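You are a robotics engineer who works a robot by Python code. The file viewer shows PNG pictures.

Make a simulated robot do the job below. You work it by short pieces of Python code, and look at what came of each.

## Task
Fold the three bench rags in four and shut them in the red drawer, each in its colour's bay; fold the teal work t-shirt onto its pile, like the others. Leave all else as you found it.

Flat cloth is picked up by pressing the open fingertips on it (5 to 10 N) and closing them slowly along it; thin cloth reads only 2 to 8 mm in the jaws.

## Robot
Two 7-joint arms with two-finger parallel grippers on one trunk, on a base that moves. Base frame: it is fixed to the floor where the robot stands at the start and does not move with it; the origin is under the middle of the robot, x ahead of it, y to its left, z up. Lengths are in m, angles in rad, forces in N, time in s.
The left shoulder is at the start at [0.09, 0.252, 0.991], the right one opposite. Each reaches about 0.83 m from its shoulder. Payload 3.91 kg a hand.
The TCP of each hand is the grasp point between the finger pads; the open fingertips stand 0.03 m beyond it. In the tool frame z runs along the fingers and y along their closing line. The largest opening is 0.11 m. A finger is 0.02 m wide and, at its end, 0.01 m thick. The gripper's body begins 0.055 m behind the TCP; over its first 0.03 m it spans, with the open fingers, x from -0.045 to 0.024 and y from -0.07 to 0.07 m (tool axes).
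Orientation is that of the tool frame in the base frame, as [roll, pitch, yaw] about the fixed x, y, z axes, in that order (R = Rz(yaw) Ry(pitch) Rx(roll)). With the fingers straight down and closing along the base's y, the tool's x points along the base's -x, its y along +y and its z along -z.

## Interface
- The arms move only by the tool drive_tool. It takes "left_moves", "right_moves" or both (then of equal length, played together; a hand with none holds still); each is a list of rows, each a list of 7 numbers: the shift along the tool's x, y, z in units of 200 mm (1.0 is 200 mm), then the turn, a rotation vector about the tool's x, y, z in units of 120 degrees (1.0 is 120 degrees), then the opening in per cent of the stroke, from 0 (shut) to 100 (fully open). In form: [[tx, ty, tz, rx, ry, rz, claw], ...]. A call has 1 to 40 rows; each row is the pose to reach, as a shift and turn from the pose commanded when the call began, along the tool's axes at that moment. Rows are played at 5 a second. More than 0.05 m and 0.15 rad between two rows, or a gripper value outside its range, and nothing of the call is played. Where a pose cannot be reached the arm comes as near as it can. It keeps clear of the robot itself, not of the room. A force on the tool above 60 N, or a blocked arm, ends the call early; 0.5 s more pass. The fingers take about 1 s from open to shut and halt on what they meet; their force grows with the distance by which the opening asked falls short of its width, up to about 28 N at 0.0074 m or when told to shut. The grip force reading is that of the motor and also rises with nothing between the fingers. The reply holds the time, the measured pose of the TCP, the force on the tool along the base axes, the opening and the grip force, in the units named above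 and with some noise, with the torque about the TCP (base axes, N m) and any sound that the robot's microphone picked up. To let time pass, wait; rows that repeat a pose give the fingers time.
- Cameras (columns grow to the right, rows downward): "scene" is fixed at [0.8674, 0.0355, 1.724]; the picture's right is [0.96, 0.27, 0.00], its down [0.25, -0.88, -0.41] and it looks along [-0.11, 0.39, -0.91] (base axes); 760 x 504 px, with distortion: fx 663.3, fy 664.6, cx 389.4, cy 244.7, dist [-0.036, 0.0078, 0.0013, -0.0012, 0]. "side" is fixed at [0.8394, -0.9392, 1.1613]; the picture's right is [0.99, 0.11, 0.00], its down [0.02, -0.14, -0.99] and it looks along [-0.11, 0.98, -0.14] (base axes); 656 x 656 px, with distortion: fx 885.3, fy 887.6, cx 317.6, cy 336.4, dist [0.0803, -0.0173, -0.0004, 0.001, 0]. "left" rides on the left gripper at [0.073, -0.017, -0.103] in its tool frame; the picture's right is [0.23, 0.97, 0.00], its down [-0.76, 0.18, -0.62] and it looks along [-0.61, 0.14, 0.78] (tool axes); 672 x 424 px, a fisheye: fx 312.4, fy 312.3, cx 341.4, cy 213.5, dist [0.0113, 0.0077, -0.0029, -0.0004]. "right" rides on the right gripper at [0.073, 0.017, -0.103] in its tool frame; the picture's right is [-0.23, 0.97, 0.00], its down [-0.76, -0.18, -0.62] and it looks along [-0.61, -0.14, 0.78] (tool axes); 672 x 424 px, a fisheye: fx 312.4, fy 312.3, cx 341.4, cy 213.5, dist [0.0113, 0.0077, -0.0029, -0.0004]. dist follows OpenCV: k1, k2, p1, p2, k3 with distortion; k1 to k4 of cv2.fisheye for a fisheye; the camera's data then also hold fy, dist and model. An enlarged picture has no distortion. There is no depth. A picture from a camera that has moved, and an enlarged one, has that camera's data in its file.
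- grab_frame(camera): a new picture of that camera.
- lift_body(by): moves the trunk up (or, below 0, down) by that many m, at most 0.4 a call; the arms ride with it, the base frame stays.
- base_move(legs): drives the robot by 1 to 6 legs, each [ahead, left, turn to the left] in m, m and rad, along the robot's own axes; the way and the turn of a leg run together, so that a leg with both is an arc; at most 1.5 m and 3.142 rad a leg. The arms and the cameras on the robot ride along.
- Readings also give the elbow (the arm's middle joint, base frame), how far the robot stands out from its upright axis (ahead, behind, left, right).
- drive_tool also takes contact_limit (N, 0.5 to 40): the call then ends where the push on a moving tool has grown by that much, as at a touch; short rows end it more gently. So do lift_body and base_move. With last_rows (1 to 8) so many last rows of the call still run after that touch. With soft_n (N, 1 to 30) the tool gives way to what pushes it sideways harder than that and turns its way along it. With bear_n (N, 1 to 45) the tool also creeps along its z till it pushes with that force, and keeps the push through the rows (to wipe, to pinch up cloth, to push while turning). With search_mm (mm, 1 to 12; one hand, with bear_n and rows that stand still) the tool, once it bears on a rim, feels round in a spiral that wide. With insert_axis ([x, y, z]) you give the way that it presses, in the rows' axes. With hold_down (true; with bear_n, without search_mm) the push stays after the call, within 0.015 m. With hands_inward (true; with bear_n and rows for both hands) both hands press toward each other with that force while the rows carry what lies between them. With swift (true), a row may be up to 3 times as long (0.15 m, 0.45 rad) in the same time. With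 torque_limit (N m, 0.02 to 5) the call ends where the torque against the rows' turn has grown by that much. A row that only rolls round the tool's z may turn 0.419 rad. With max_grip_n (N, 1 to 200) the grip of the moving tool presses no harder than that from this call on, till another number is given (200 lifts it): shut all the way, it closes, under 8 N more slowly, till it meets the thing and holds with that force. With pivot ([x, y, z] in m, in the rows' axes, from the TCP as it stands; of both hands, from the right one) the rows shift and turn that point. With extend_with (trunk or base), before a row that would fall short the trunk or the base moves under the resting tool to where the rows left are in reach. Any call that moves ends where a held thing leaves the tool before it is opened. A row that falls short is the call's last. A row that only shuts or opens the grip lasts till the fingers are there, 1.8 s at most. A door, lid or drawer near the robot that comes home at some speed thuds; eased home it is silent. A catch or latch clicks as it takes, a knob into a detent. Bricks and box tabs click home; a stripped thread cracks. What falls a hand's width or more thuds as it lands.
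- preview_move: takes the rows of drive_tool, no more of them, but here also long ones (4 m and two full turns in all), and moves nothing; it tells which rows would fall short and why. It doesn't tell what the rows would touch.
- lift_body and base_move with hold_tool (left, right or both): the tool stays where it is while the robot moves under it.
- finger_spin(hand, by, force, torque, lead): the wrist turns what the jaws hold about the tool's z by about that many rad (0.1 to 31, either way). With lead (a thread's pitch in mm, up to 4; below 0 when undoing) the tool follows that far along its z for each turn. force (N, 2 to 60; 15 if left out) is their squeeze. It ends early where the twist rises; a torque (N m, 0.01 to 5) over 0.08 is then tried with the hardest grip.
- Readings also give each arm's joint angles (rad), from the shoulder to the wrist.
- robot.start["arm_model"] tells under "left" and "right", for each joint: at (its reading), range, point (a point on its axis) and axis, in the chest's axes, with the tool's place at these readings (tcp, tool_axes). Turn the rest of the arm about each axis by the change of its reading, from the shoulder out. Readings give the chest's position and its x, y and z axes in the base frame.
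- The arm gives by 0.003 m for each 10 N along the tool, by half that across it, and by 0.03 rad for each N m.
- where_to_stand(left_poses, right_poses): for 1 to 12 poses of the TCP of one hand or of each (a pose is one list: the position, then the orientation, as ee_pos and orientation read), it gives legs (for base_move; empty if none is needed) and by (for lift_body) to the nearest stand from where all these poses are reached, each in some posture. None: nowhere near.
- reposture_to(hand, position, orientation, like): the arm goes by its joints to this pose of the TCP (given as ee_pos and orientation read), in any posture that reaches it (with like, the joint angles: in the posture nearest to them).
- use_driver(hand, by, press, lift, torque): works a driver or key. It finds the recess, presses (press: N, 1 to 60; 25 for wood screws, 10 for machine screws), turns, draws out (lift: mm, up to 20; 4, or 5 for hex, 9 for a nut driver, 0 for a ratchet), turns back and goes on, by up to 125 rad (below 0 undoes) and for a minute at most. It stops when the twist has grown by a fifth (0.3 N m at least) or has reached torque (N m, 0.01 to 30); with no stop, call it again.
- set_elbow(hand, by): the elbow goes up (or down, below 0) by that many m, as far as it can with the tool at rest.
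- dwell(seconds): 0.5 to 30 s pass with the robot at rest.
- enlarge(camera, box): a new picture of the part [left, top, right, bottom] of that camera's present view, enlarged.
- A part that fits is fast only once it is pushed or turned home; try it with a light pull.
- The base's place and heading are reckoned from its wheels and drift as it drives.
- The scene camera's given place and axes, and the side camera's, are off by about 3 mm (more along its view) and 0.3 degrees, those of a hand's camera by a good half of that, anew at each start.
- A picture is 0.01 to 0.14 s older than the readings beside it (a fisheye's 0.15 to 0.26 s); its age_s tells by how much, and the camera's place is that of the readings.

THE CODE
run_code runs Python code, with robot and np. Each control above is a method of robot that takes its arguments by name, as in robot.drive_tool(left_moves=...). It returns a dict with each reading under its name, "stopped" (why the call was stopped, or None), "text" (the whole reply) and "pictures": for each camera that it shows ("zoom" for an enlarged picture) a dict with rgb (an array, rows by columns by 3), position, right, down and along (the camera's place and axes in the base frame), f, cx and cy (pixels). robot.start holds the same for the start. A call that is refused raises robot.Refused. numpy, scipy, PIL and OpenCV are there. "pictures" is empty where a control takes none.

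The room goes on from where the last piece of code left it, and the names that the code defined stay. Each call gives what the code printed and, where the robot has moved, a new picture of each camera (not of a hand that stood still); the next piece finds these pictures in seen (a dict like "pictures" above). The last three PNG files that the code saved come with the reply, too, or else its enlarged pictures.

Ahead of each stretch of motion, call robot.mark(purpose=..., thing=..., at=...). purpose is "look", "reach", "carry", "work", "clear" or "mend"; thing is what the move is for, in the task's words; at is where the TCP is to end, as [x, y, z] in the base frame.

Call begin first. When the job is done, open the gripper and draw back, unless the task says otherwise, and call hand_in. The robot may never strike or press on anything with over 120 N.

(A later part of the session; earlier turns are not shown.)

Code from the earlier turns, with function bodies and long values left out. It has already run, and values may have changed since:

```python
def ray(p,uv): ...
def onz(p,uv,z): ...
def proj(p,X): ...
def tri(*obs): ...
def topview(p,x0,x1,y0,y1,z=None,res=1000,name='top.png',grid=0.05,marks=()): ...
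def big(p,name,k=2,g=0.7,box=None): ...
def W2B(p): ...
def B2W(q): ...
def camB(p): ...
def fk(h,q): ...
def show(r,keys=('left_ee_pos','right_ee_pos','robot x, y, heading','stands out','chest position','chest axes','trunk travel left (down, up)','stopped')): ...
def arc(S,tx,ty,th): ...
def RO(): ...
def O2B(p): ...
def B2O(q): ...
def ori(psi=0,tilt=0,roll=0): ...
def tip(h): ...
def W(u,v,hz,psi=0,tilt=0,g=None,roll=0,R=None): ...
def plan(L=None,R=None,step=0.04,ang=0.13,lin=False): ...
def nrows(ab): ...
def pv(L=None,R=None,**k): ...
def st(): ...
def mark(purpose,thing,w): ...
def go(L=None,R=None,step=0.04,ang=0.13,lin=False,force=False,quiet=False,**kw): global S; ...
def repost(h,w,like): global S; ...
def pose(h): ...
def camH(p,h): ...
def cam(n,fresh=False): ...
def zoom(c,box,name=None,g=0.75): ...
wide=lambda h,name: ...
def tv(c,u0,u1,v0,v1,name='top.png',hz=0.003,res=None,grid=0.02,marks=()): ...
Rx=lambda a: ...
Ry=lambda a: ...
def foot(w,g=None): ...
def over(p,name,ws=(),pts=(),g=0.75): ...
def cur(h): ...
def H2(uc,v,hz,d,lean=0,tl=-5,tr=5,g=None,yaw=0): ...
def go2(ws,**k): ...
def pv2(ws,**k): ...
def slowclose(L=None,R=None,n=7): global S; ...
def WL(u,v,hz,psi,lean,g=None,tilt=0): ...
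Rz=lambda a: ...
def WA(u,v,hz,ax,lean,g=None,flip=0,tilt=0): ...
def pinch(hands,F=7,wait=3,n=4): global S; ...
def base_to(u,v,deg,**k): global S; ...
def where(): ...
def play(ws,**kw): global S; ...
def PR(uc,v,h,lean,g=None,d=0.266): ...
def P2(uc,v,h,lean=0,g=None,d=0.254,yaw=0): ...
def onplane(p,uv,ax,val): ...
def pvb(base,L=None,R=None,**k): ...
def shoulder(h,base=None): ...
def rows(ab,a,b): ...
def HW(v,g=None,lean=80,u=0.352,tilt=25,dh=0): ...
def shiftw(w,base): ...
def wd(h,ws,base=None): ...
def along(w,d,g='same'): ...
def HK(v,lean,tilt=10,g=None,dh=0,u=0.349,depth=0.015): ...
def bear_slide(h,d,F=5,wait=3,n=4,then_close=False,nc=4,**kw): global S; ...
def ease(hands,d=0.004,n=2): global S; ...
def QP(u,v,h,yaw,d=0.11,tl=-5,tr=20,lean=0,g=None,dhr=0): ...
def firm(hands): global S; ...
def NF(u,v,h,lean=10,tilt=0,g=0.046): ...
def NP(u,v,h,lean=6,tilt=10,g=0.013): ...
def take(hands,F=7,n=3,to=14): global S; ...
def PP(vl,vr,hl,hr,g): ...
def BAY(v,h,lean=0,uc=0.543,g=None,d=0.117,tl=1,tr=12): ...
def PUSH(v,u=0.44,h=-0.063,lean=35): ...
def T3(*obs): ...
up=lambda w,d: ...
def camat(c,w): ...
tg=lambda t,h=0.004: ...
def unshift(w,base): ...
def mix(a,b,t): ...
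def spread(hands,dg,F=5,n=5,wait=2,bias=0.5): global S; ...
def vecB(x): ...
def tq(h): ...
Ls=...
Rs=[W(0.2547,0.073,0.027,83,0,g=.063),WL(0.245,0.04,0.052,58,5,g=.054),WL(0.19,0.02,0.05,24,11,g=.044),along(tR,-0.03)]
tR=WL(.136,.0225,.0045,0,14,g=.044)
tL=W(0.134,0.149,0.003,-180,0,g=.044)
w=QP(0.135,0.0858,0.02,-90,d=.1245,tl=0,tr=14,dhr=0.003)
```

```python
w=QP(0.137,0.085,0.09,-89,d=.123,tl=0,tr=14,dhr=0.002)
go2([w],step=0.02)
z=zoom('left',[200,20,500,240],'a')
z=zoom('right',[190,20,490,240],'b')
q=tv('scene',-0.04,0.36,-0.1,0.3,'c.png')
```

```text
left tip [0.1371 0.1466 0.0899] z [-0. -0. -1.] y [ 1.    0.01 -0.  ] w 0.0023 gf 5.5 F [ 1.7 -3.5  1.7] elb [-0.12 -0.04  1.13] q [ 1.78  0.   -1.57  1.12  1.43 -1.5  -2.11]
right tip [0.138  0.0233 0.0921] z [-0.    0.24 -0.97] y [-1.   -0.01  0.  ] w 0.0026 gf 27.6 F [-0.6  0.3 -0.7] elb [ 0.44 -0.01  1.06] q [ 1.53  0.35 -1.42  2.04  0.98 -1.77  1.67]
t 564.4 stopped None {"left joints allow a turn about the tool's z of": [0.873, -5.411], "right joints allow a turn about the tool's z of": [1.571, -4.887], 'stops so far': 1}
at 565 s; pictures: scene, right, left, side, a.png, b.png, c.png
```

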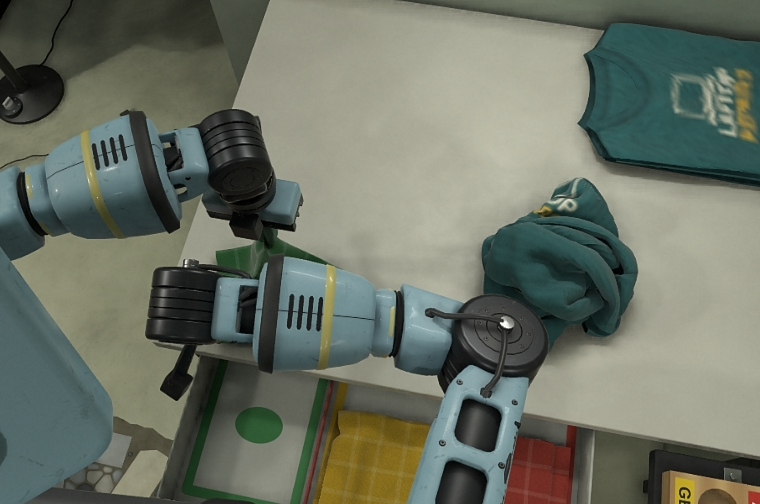

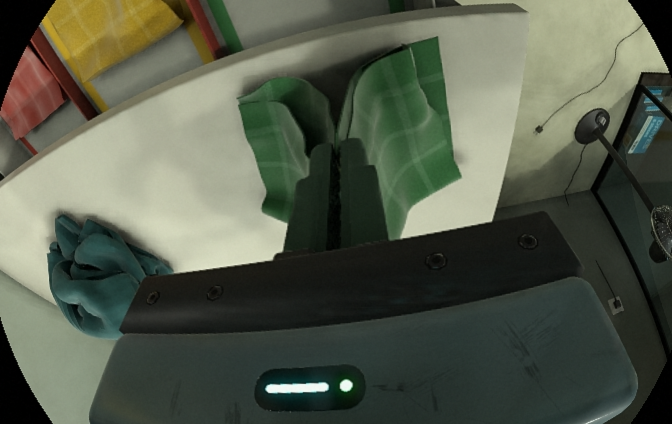

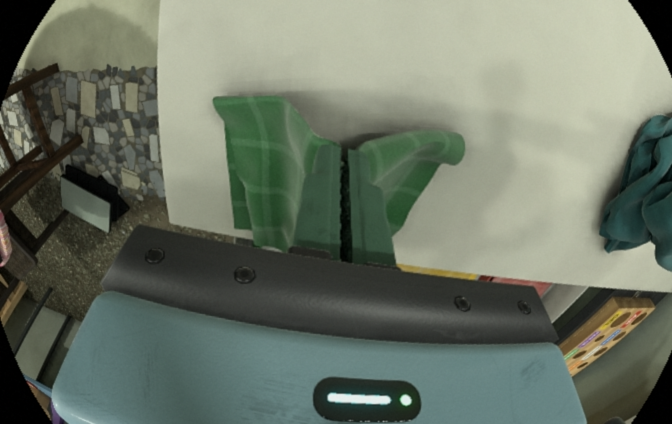

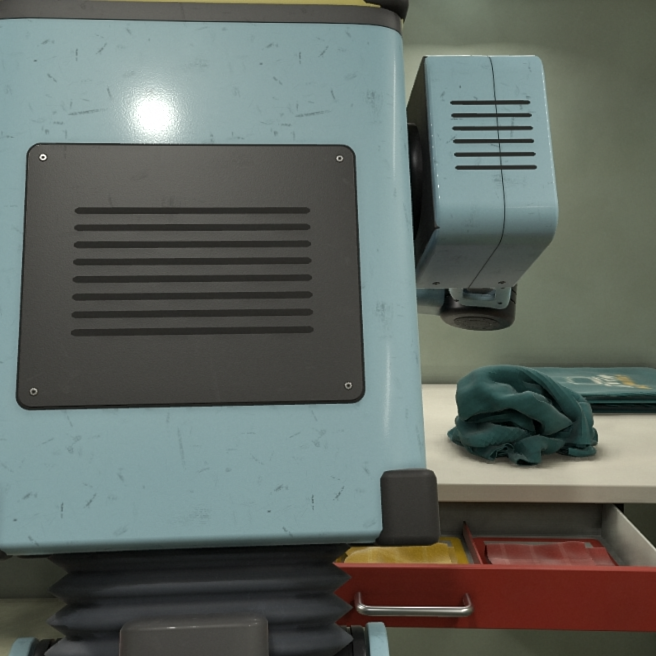

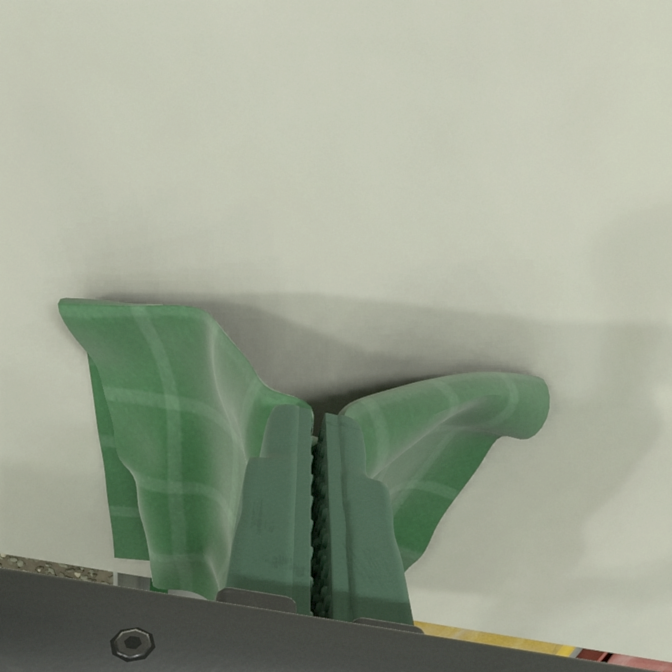

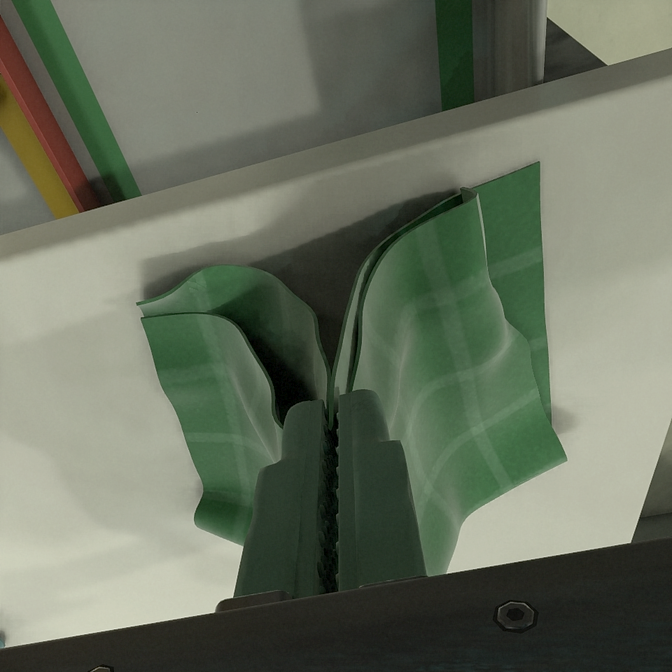

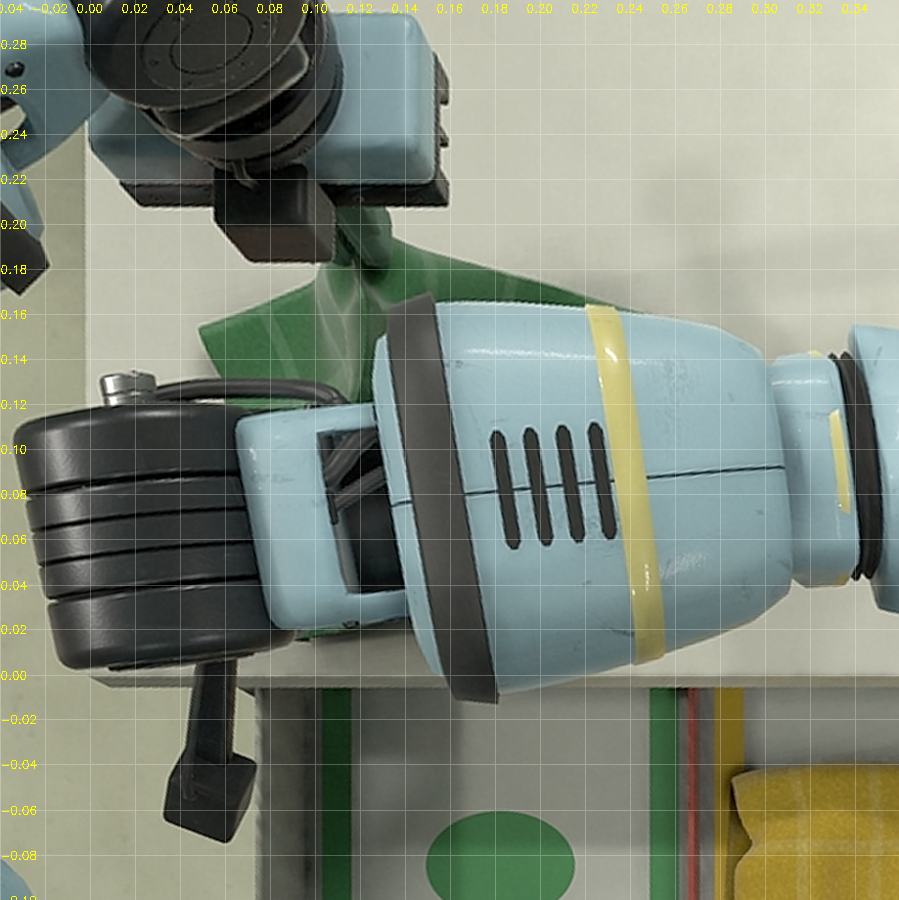

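```python
D=.122
ws=[QP(0.14,0.082,0.15,-78,d=.123,tl=0,tr=14,dhr=.002),QP(0.14,0.06,0.175,-45,d=.122,tl=0,tr=13,dhr=.002),QP(0.125,0.02,0.175,4,d=D,tl=1,tr=12,dhr=.002)]
mark('work','green rag',ws[-1][1])
go2(ws,step=0.03)
UG=0.151;base=(0.145,-0.595,1)
b0=BAY(-.255,.10,uc=UG,d=D)
mark('carry','green rag',b0[1])
base_to(*base)
go2([BAY(-.24,.15,uc=0.155,d=D),b0],step=0.03)
q=tv('left',-0.02,0.32,-0.30,0.04,'a.png',hz=-0.092)
q=tv('right',-0.02,0.32,-0.30,0.04,'b.png',hz=-0.092)
z=zoom('side',[100,400,330,630],'c')
```

```text
left tip [0.0643 0.0155 0.175 ] z [ 0.01  0.   -1.  ] y [-0.07  1.    0.  ] w 0.0023 gf 5.8 F [ 1.7 -1.8  1.2] elb [-0.25 -0.06  1.17] q [ 1.87  0.39 -1.47  1.92  1.53 -1.65 -0.08]
right tip [0.1856 0.0241 0.1767] z [-0.21 -0.02 -0.98] y [ 0.07 -1.    0.  ] w 0.0029 gf 28.4 F [-0.1 -0.6 -0.8] elb [ 0.53 -0.02  1.13] q [ 1.73  0.63 -1.32  2.08  1.51 -1.55 -0.11]
t 567.7 stopped None {"left joints allow a turn about the tool's z of": [2.793, -3.142], "right joints allow a turn about the tool's z of": [3.142, -2.793], 'stops so far': 1}
base [ 0.149 -0.598  0.567] None None
left tip [ 0.0902 -0.2545  0.1012] z [ 0.02  0.01 -1.  ] y [0.   1.   0.01] w 0.0023 gf 6.4 F [ 1.3 -2.6  1.2] elb [-0.24 -0.25  1.12] q [ 1.72  0.48 -1.58  2.17  1.34 -1.58  0.1 ]
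right tip [ 0.2119 -0.2553  0.1022] z [-0.2   0.   -0.98] y [ 0. -1. -0.] w 0.0029 gf 27.3 F [-0.1 -0.7 -0.6] elb [ 0.56 -0.27  1.09] q [ 1.58  0.6  -1.44  2.26  1.27 -1.49  0.06]
t 573.2 stopped None {"left joints allow a turn about the tool's z of": [3.142, -2.967], "right joints allow a turn about the tool's z of": [3.142, -3.142], 'stops so far': 1}
at 576 s; pictures: scene, right, left, side, a.png, b.png, c.png
```

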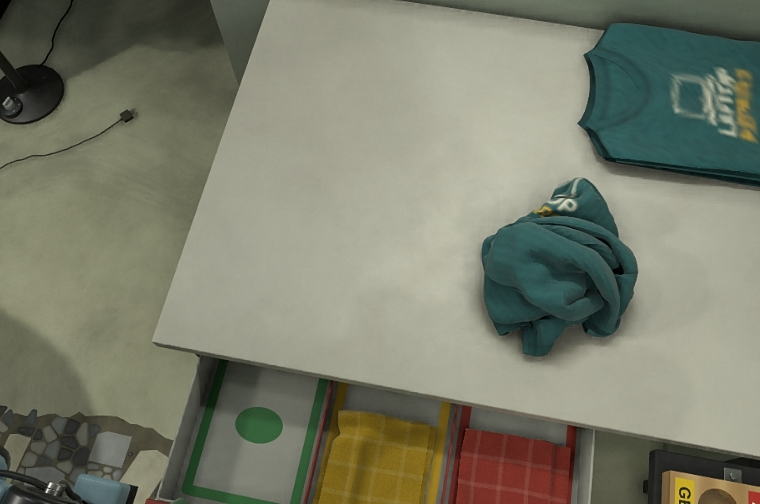

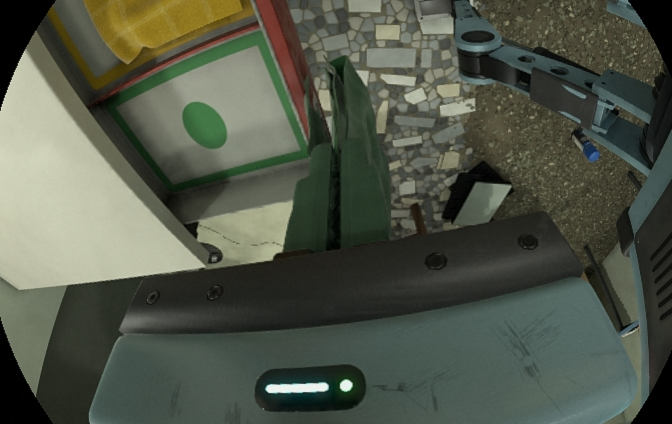

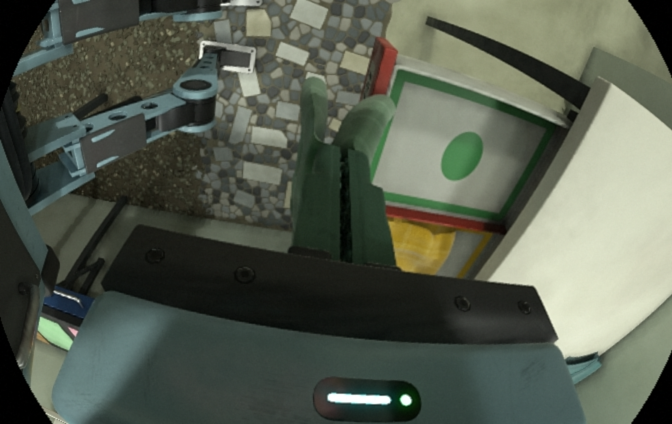

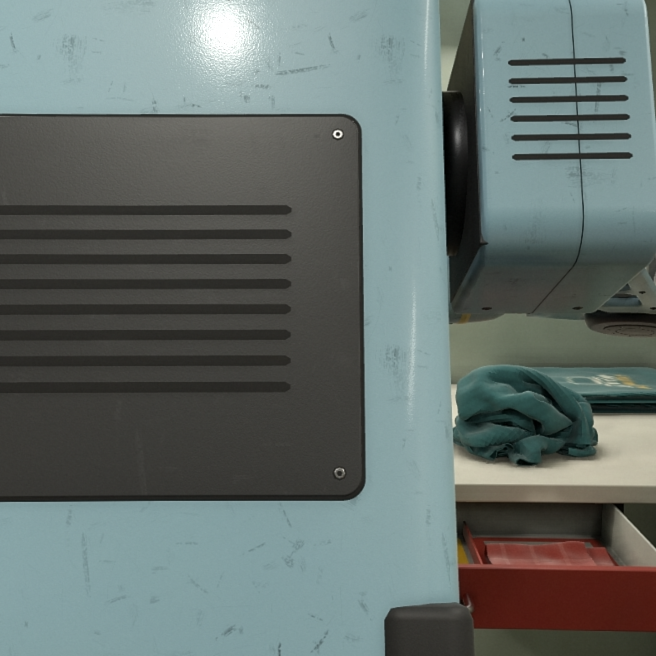

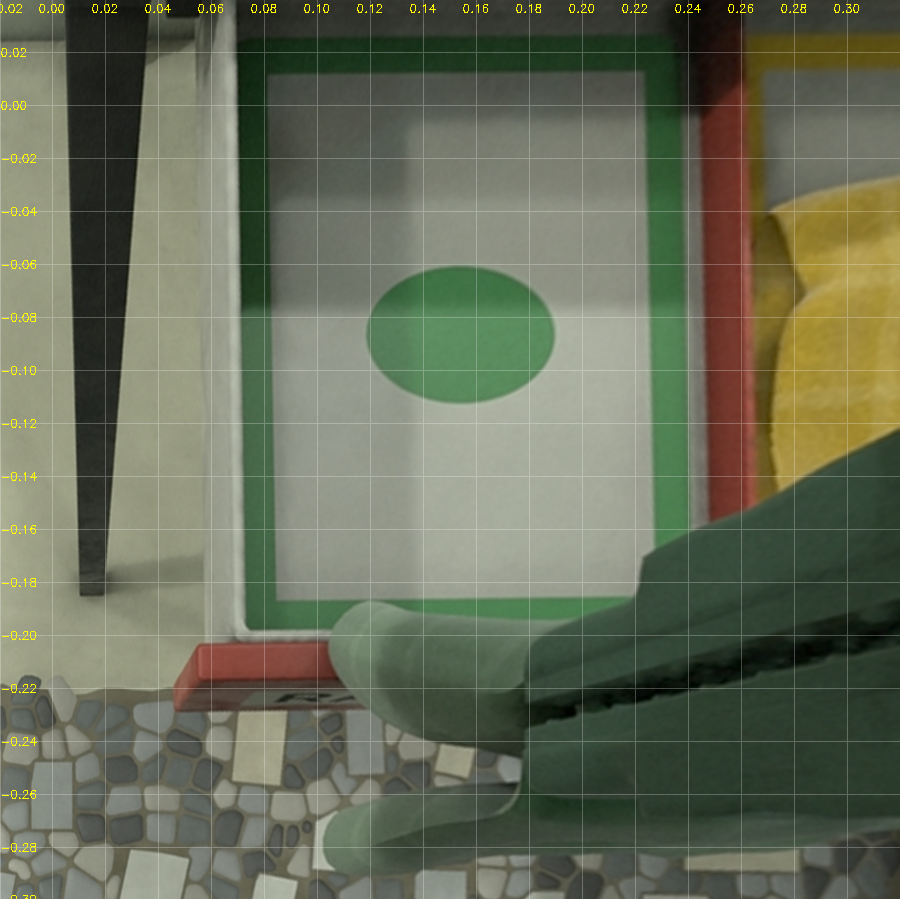

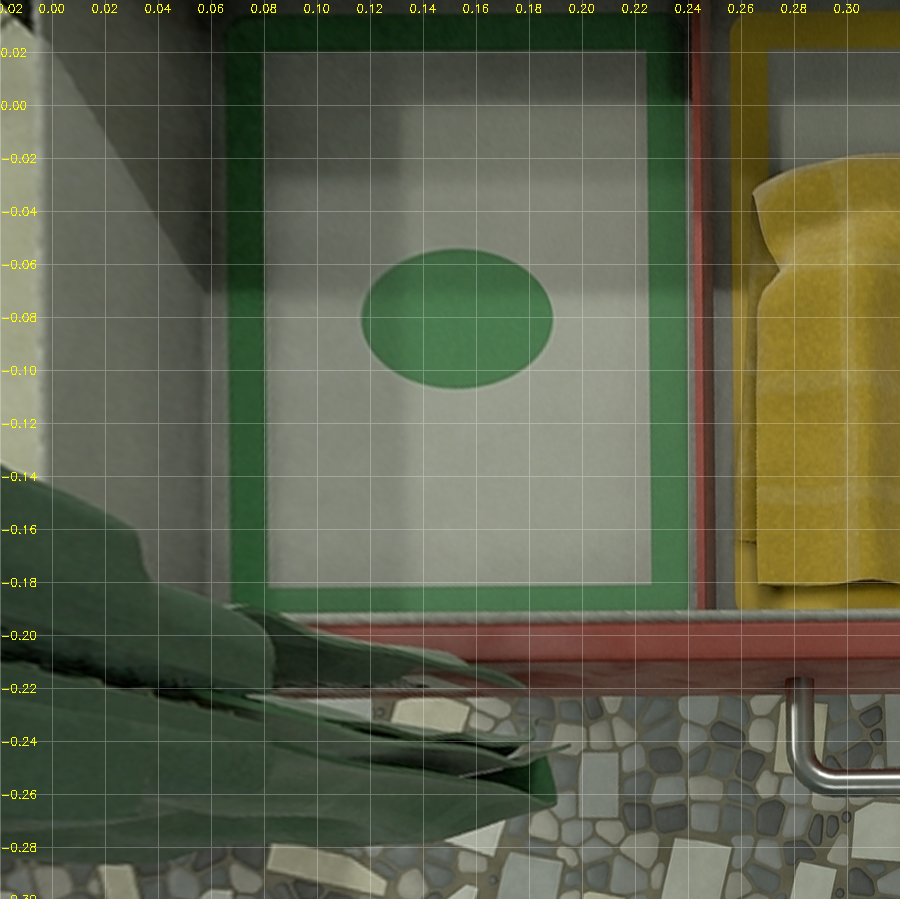

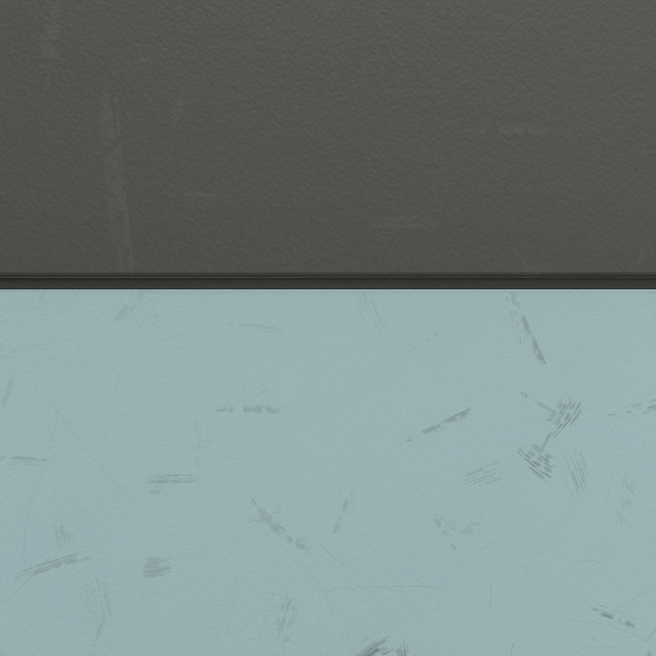

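```python
UG=0.153;dv=-0.004
bw=[BAY(v+dv,h,l,uc=UG,d=D) for v,h,l in [(-.24,.07,0),(-.20,.04,0),(-.148,.006,2),(-.10,-.03,6),(-.065,-.064,10),(-.048,-.077,12)]]
mark('carry','green rag',bw[-1][1])
go2(bw,step=0.022)
q=tv('left',0.02,0.30,-0.24,0.04,'a.png',hz=-0.086)
q=tv('right',0.02,0.30,-0.24,0.04,'b.png',hz=-0.086)
```

```text
left tip [ 0.0909 -0.0536 -0.0781] z [ 0.02  0.21 -0.98] y [-0.    0.98  0.21] w 0.0023 gf 6.3 F [ 1.1 -2.4  2.1] elb [-0.17 -0.25  1.05] q [ 1.52  0.26 -1.72  1.28  1.04 -1.12 -0.4 ]
right tip [ 0.2134 -0.0526 -0.0743] z [-0.21  0.21 -0.95] y [ 0.   -0.98 -0.21] w 0.0029 gf 27.6 F [-0.  -1.   0.1] elb [ 0.5  -0.27  1.03] q [ 1.41  0.4  -1.55  1.39  1.02 -1.01 -0.5 ]
t 578.9 stopped None {"left joints allow a turn about the tool's z of": [2.618, -4.189], "right joints allow a turn about the tool's z of": [4.363, -2.618], 'stops so far': 1}
at 579 s; pictures: scene, right, left, side, a.png, b.png
```

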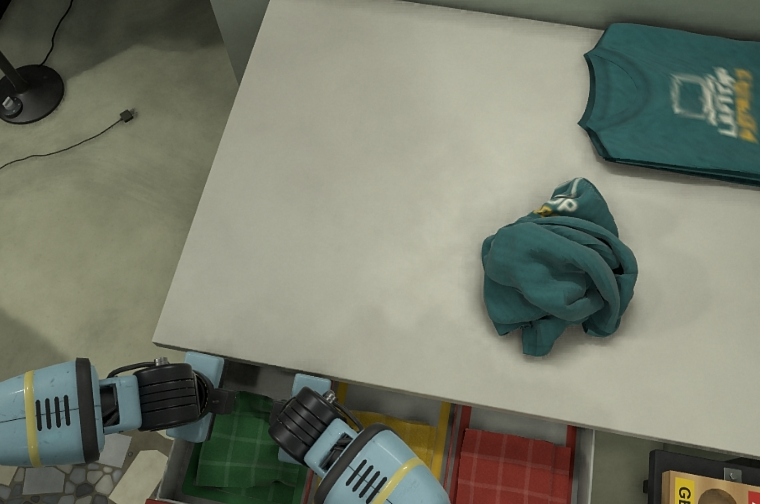

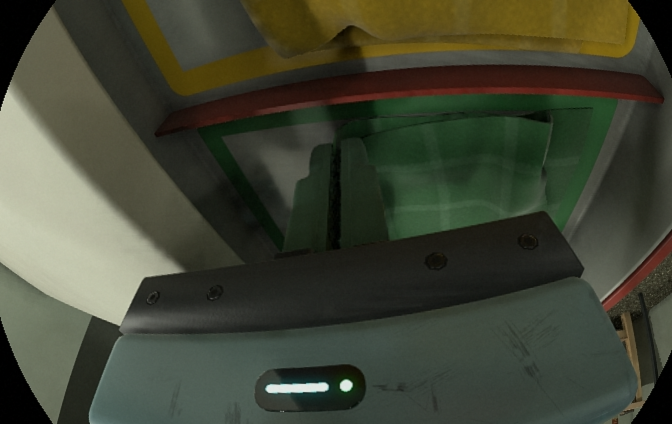

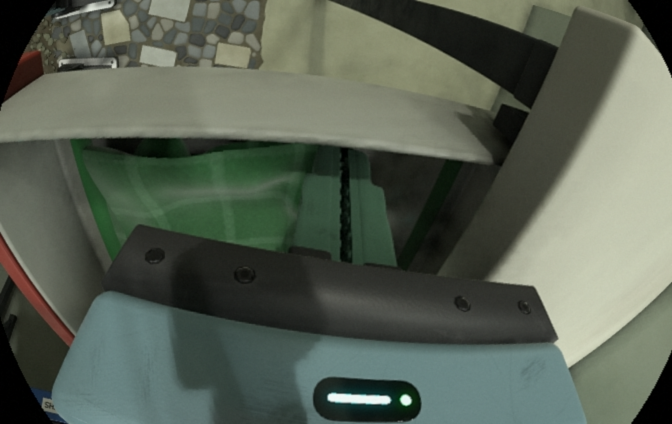

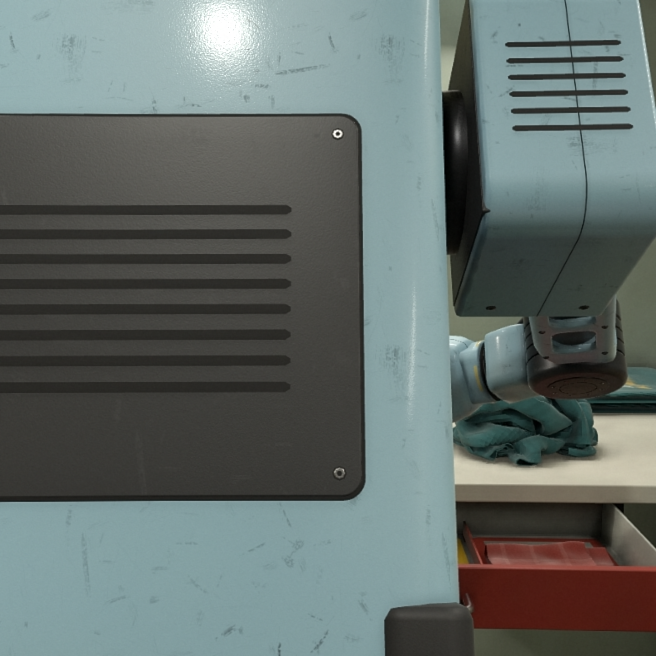

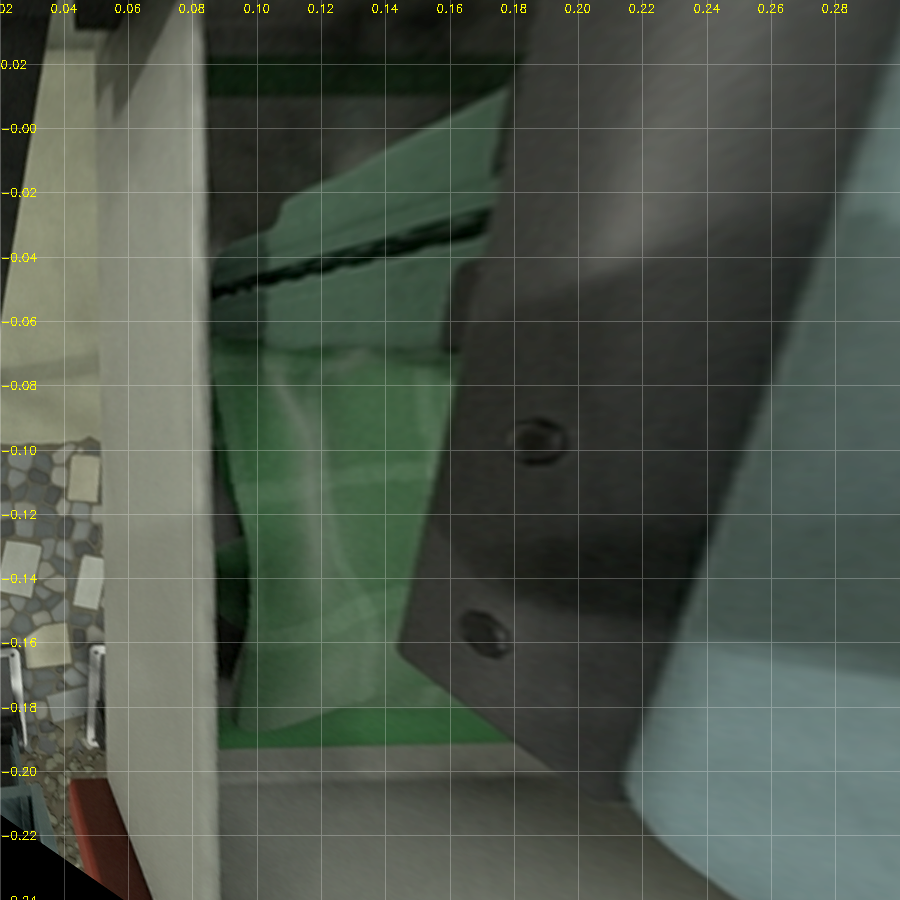

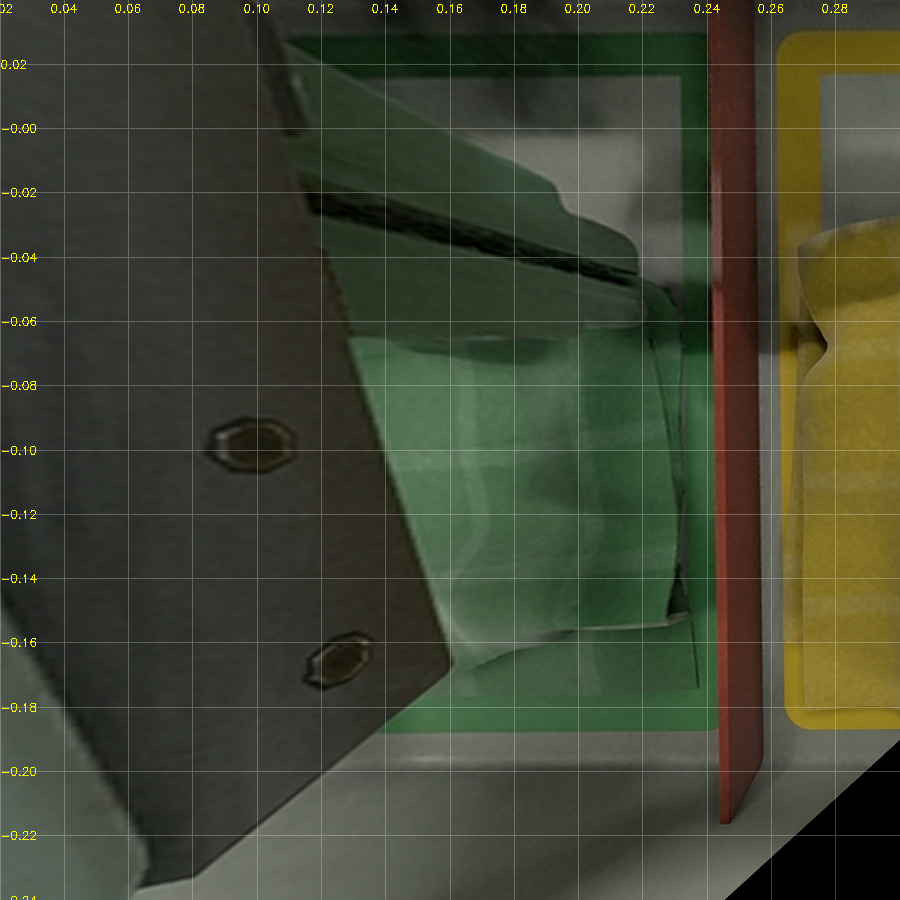

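```python
ws=[BAY(-.047+dv,-.075,14,uc=UG,d=D,g=.026),BAY(-.034+dv,-.071,18,uc=UG,d=D,g=.026),BAY(-.04+dv,-.03,16,uc=UG,d=D,g=.026),BAY(-.065,.04,10,uc=UG+0.005,d=.135,g=.026)]
mark('clear','green rag',ws[-1][1])
go2(ws,step=0.025)
q=tv('left',0.02,0.30,-0.24,0.04,'a.png',hz=-0.086)
q=tv('right',0.02,0.30,-0.24,0.04,'b.png',hz=-0.086)
z=zoom('scene',[160,350,340,504],'c')
```

```text
left tip [ 0.0915 -0.0649  0.0391] z [ 0.02  0.17 -0.99] y [-0.    0.99  0.17] w 0.0261 gf 0.1 F [ 1.1 -2.2  1.4] elb [-0.2  -0.24  1.11] q [ 1.7   0.35 -1.64  1.54  1.19 -1.34 -0.35]
right tip [ 0.2257 -0.0642  0.0412] z [-0.2   0.17 -0.96] y [-0.   -0.98 -0.17] w 0.0258 gf 0.0 F [-0.1 -0.6 -0.4] elb [ 0.53 -0.26  1.08] q [ 1.57  0.52 -1.48  1.66  1.17 -1.25 -0.42]
t 581.5 stopped None {"left joints allow a turn about the tool's z of": [2.618, -4.189], "right joints allow a turn about the tool's z of": [4.363, -2.618], 'stops so far': 1}
at 582 s; pictures: scene, right, left, side, a.png, b.png, c.png
```

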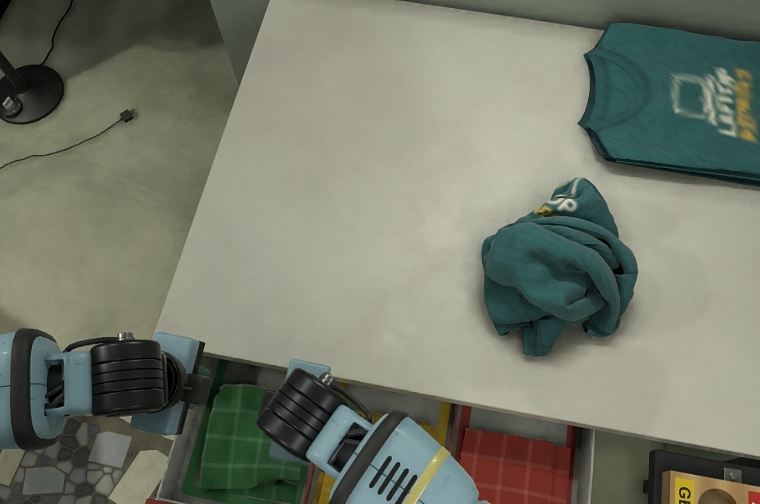

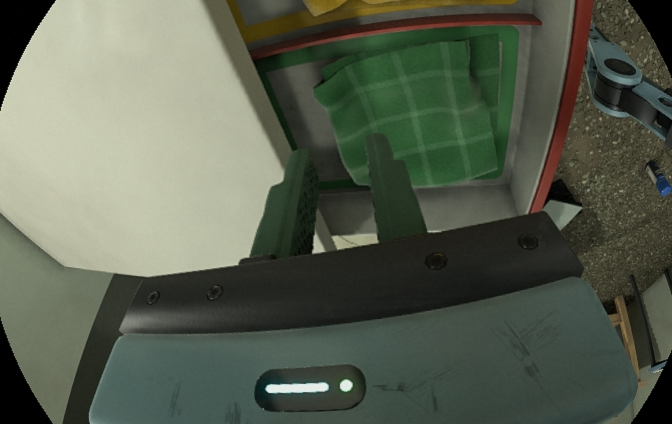

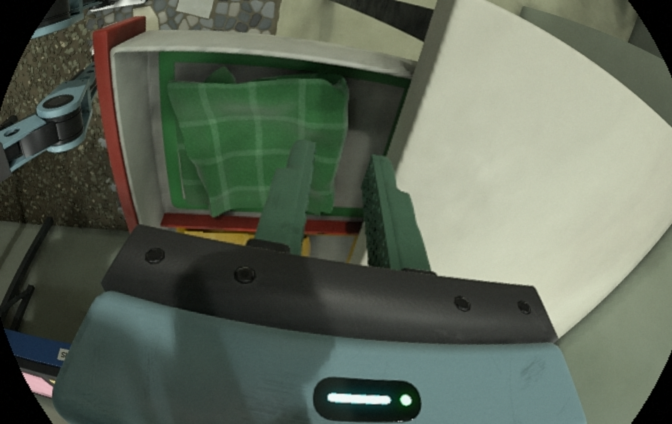

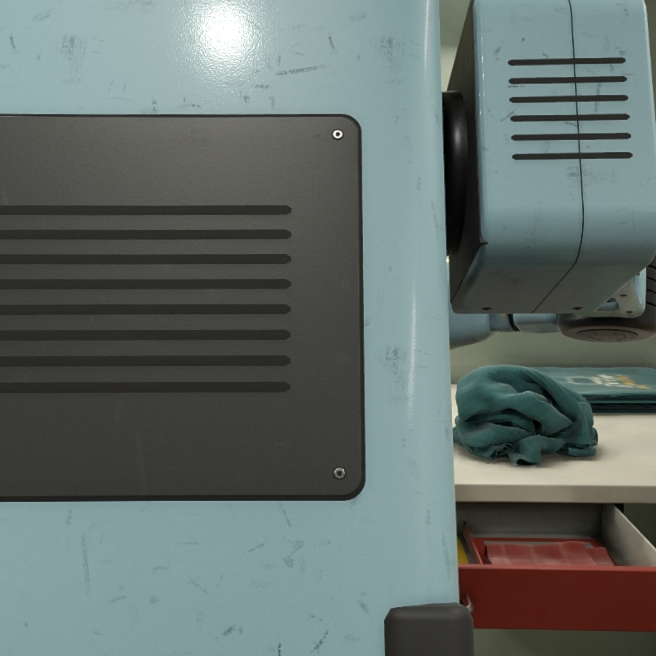

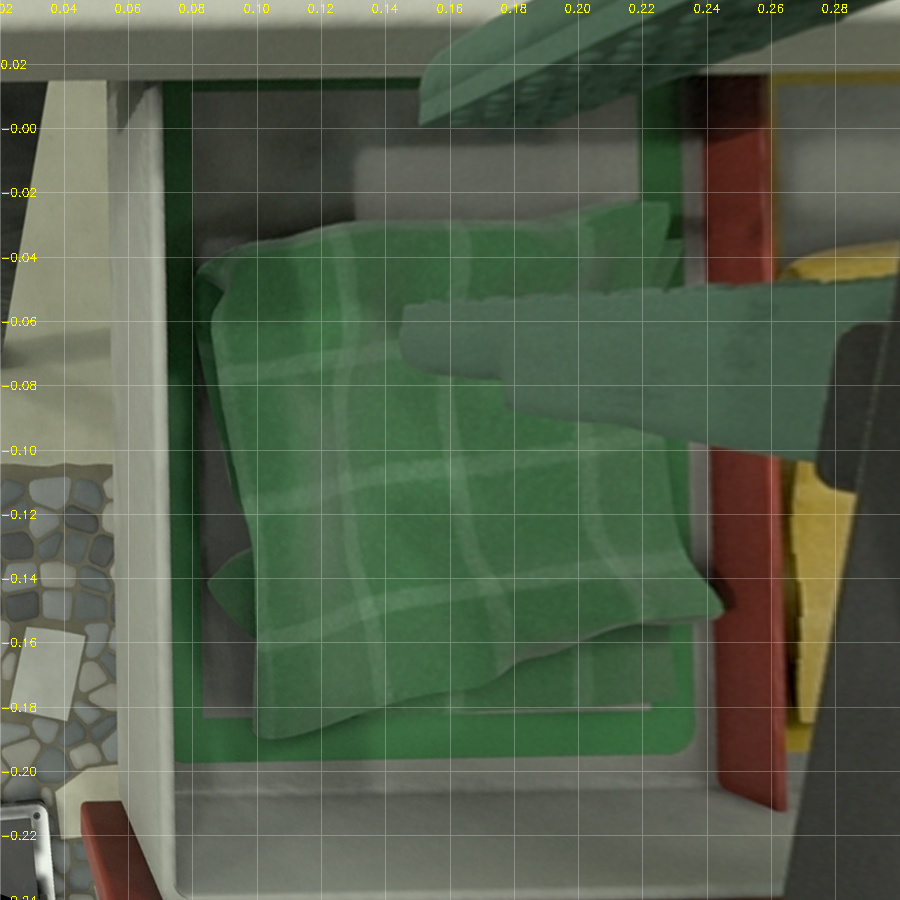

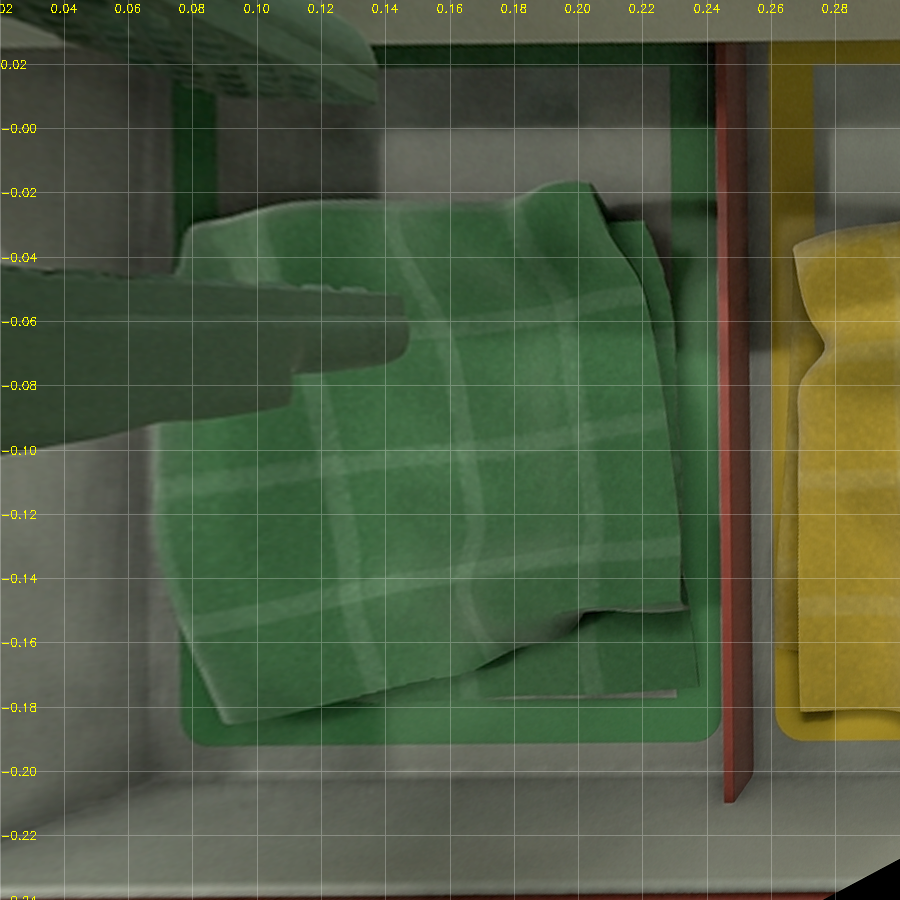

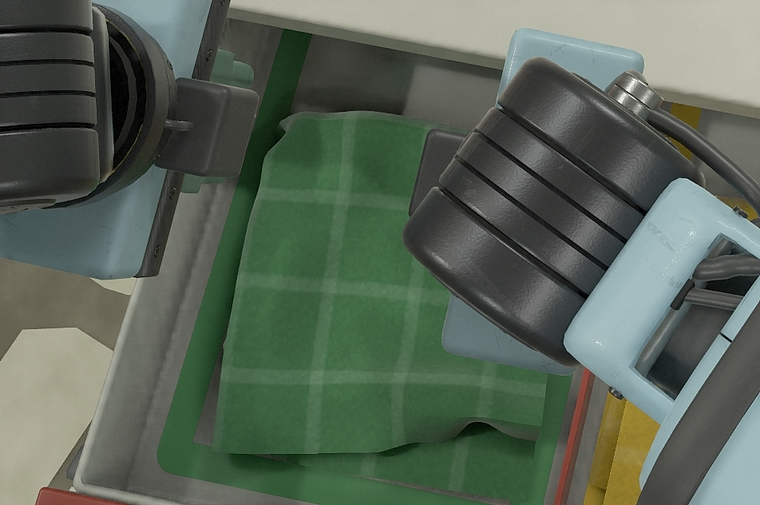

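```python
def PAT(v,h,lean=0): return (W(0.096,v,h,R=Rx(lean)@ori(-90,2),g=.085),W(0.203,v+0.004,h+0.002,R=Rx(lean)@ori(90,13),g=.085))
mark('work','green rag',PAT(-.093,-.086)[1])
go2([PAT(-.088,0.0,3),PAT(-.094,-.045),PAT(-.094,-.072)],step=0.035,quiet=True)
go2([PAT(-.094,-.092)],step=0.008,contact_limit=6)
z=zoom('right',[200,30,520,230],'a')
```

```text
STOPPED stopped in row 3 (right hand): the force on the tool changed by as much as was asked; the commanded pose now lies on the row's line, as far along as the tool got
left tip [ 0.096  -0.0935 -0.0859] z [ 0.03  0.   -1.  ] y [-0.  1.  0.] w 0.0847 gf 0.1 F [0.3 0.1 0.4] elb [-0.16 -0.25  1.04] q [ 1.5   0.25 -1.68  1.25  1.23 -1.21 -0.51]
right tip [ 0.2023 -0.0894 -0.0822] z [-0.23  0.   -0.97] y [ 0. -1. -0.] w 0.085 gf 0.1 F [ 0.2 -0.   1.6] elb [ 0.49 -0.26  1.02] q [ 1.4   0.36 -1.53  1.33  1.23 -1.12 -0.58]
t 584.5 stopped stopped in row 3 (right hand): the force on the tool changed by as much as was asked; the commanded pose now lies on the row's line, as far along as the tool got {"left joints allow a turn about the tool's z of": [2.443, -4.189], "right joints allow a turn about the tool's z of": [4.189, -2.443], 'stops so far': 1, 'stopped in row 3 (right hand)': "the force on the tool changed by as much as was asked; the commanded pose now lies on the row's line, as far along as the tool got"}
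at 584 s; pictures: scene, right, left, side, a.png
```

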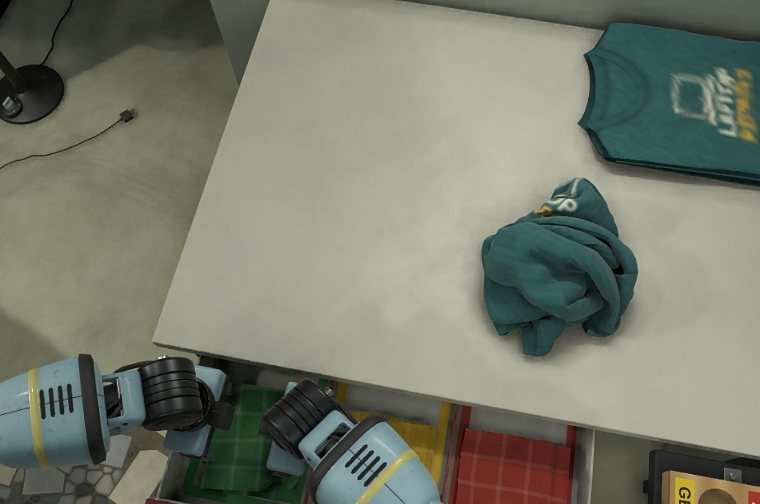

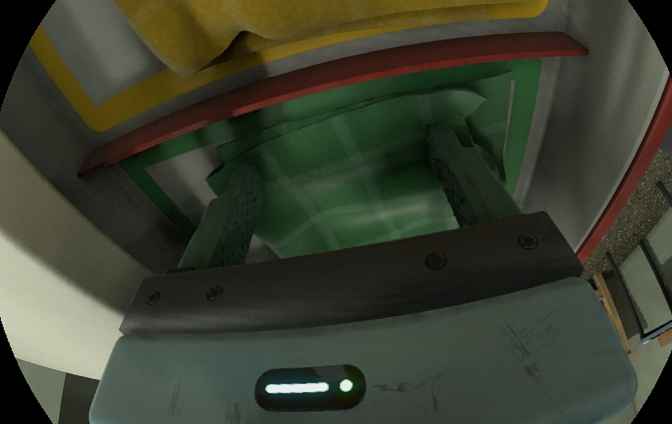

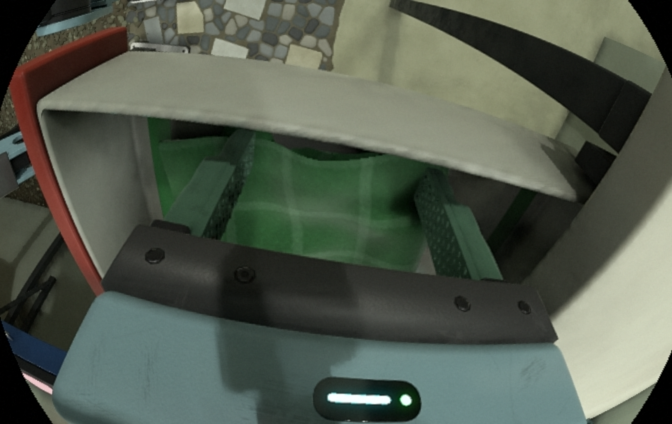

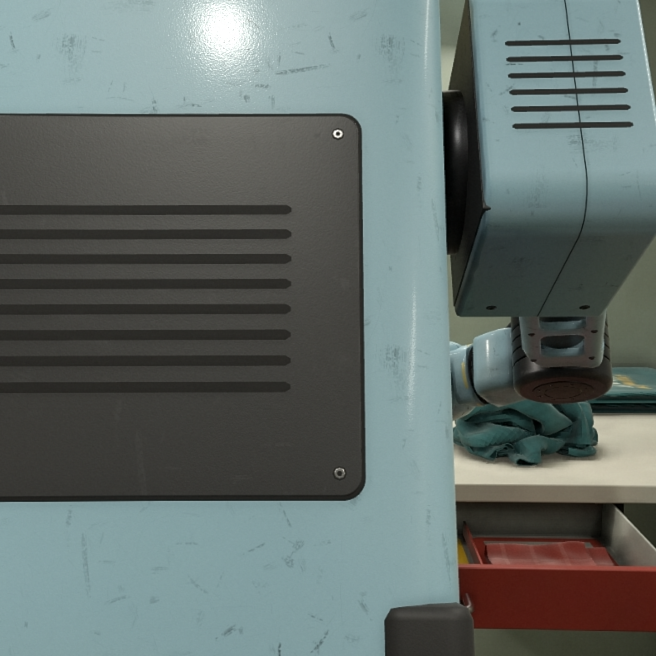

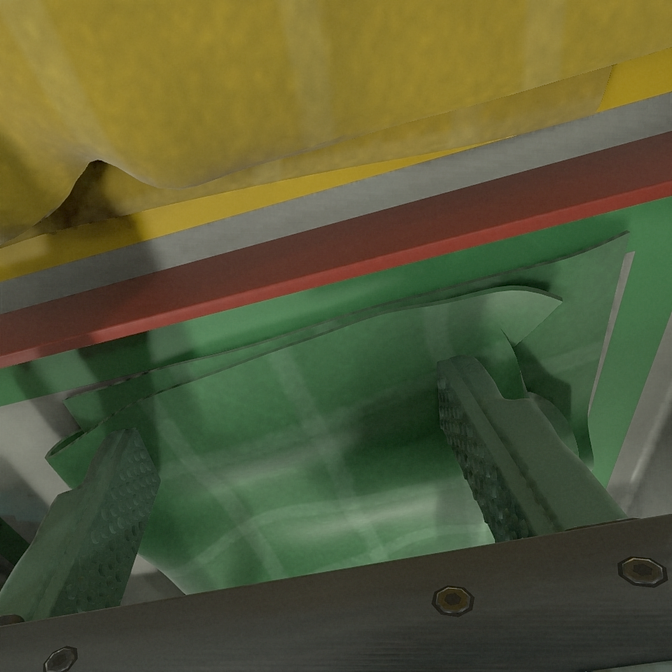

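```python
w1=PAT(-.094,-.03);w2=(W(0.085,-0.11,0.06,-90,2,g=.06),W(0.25,-0.115,0.06,90,8,g=.05))
mark('clear','green rag',w2[1])
go2([w1,w2],step=0.04)
q=tv('left',0.02,0.30,-0.24,0.04,'a.png',hz=-0.086)
q=tv('right',0.02,0.30,-0.24,0.04,'b.png',hz=-0.086)
z=zoom('scene',[160,350,600,504],'c')
```

```text
left tip [ 0.0837 -0.1098  0.0597] z [ 0.04 -0.   -1.  ] y [-0.  1. -0.] w 0.0597 gf 0.1 F [ 0.1 -0.   0. ] elb [-0.21 -0.24  1.11] q [ 1.7   0.4  -1.58  1.62  1.36 -1.45 -0.36]
right tip [ 0.2505 -0.1144  0.059 ] z [-0.14 -0.01 -0.99] y [-0.   -1.    0.01] w 0.0499 gf 0.0 F [-0.1 -0.1  0.1] elb [ 0.55 -0.26  1.09] q [ 1.6   0.57 -1.47  1.74  1.34 -1.42 -0.39]
t 585.8 stopped None {"left joints allow a turn about the tool's z of": [2.618, -3.665], "right joints allow a turn about the tool's z of": [3.491, -2.618], 'stops so far': 1}
at 586 s; pictures: scene, right, left, side, a.png, b.png, c.png
```

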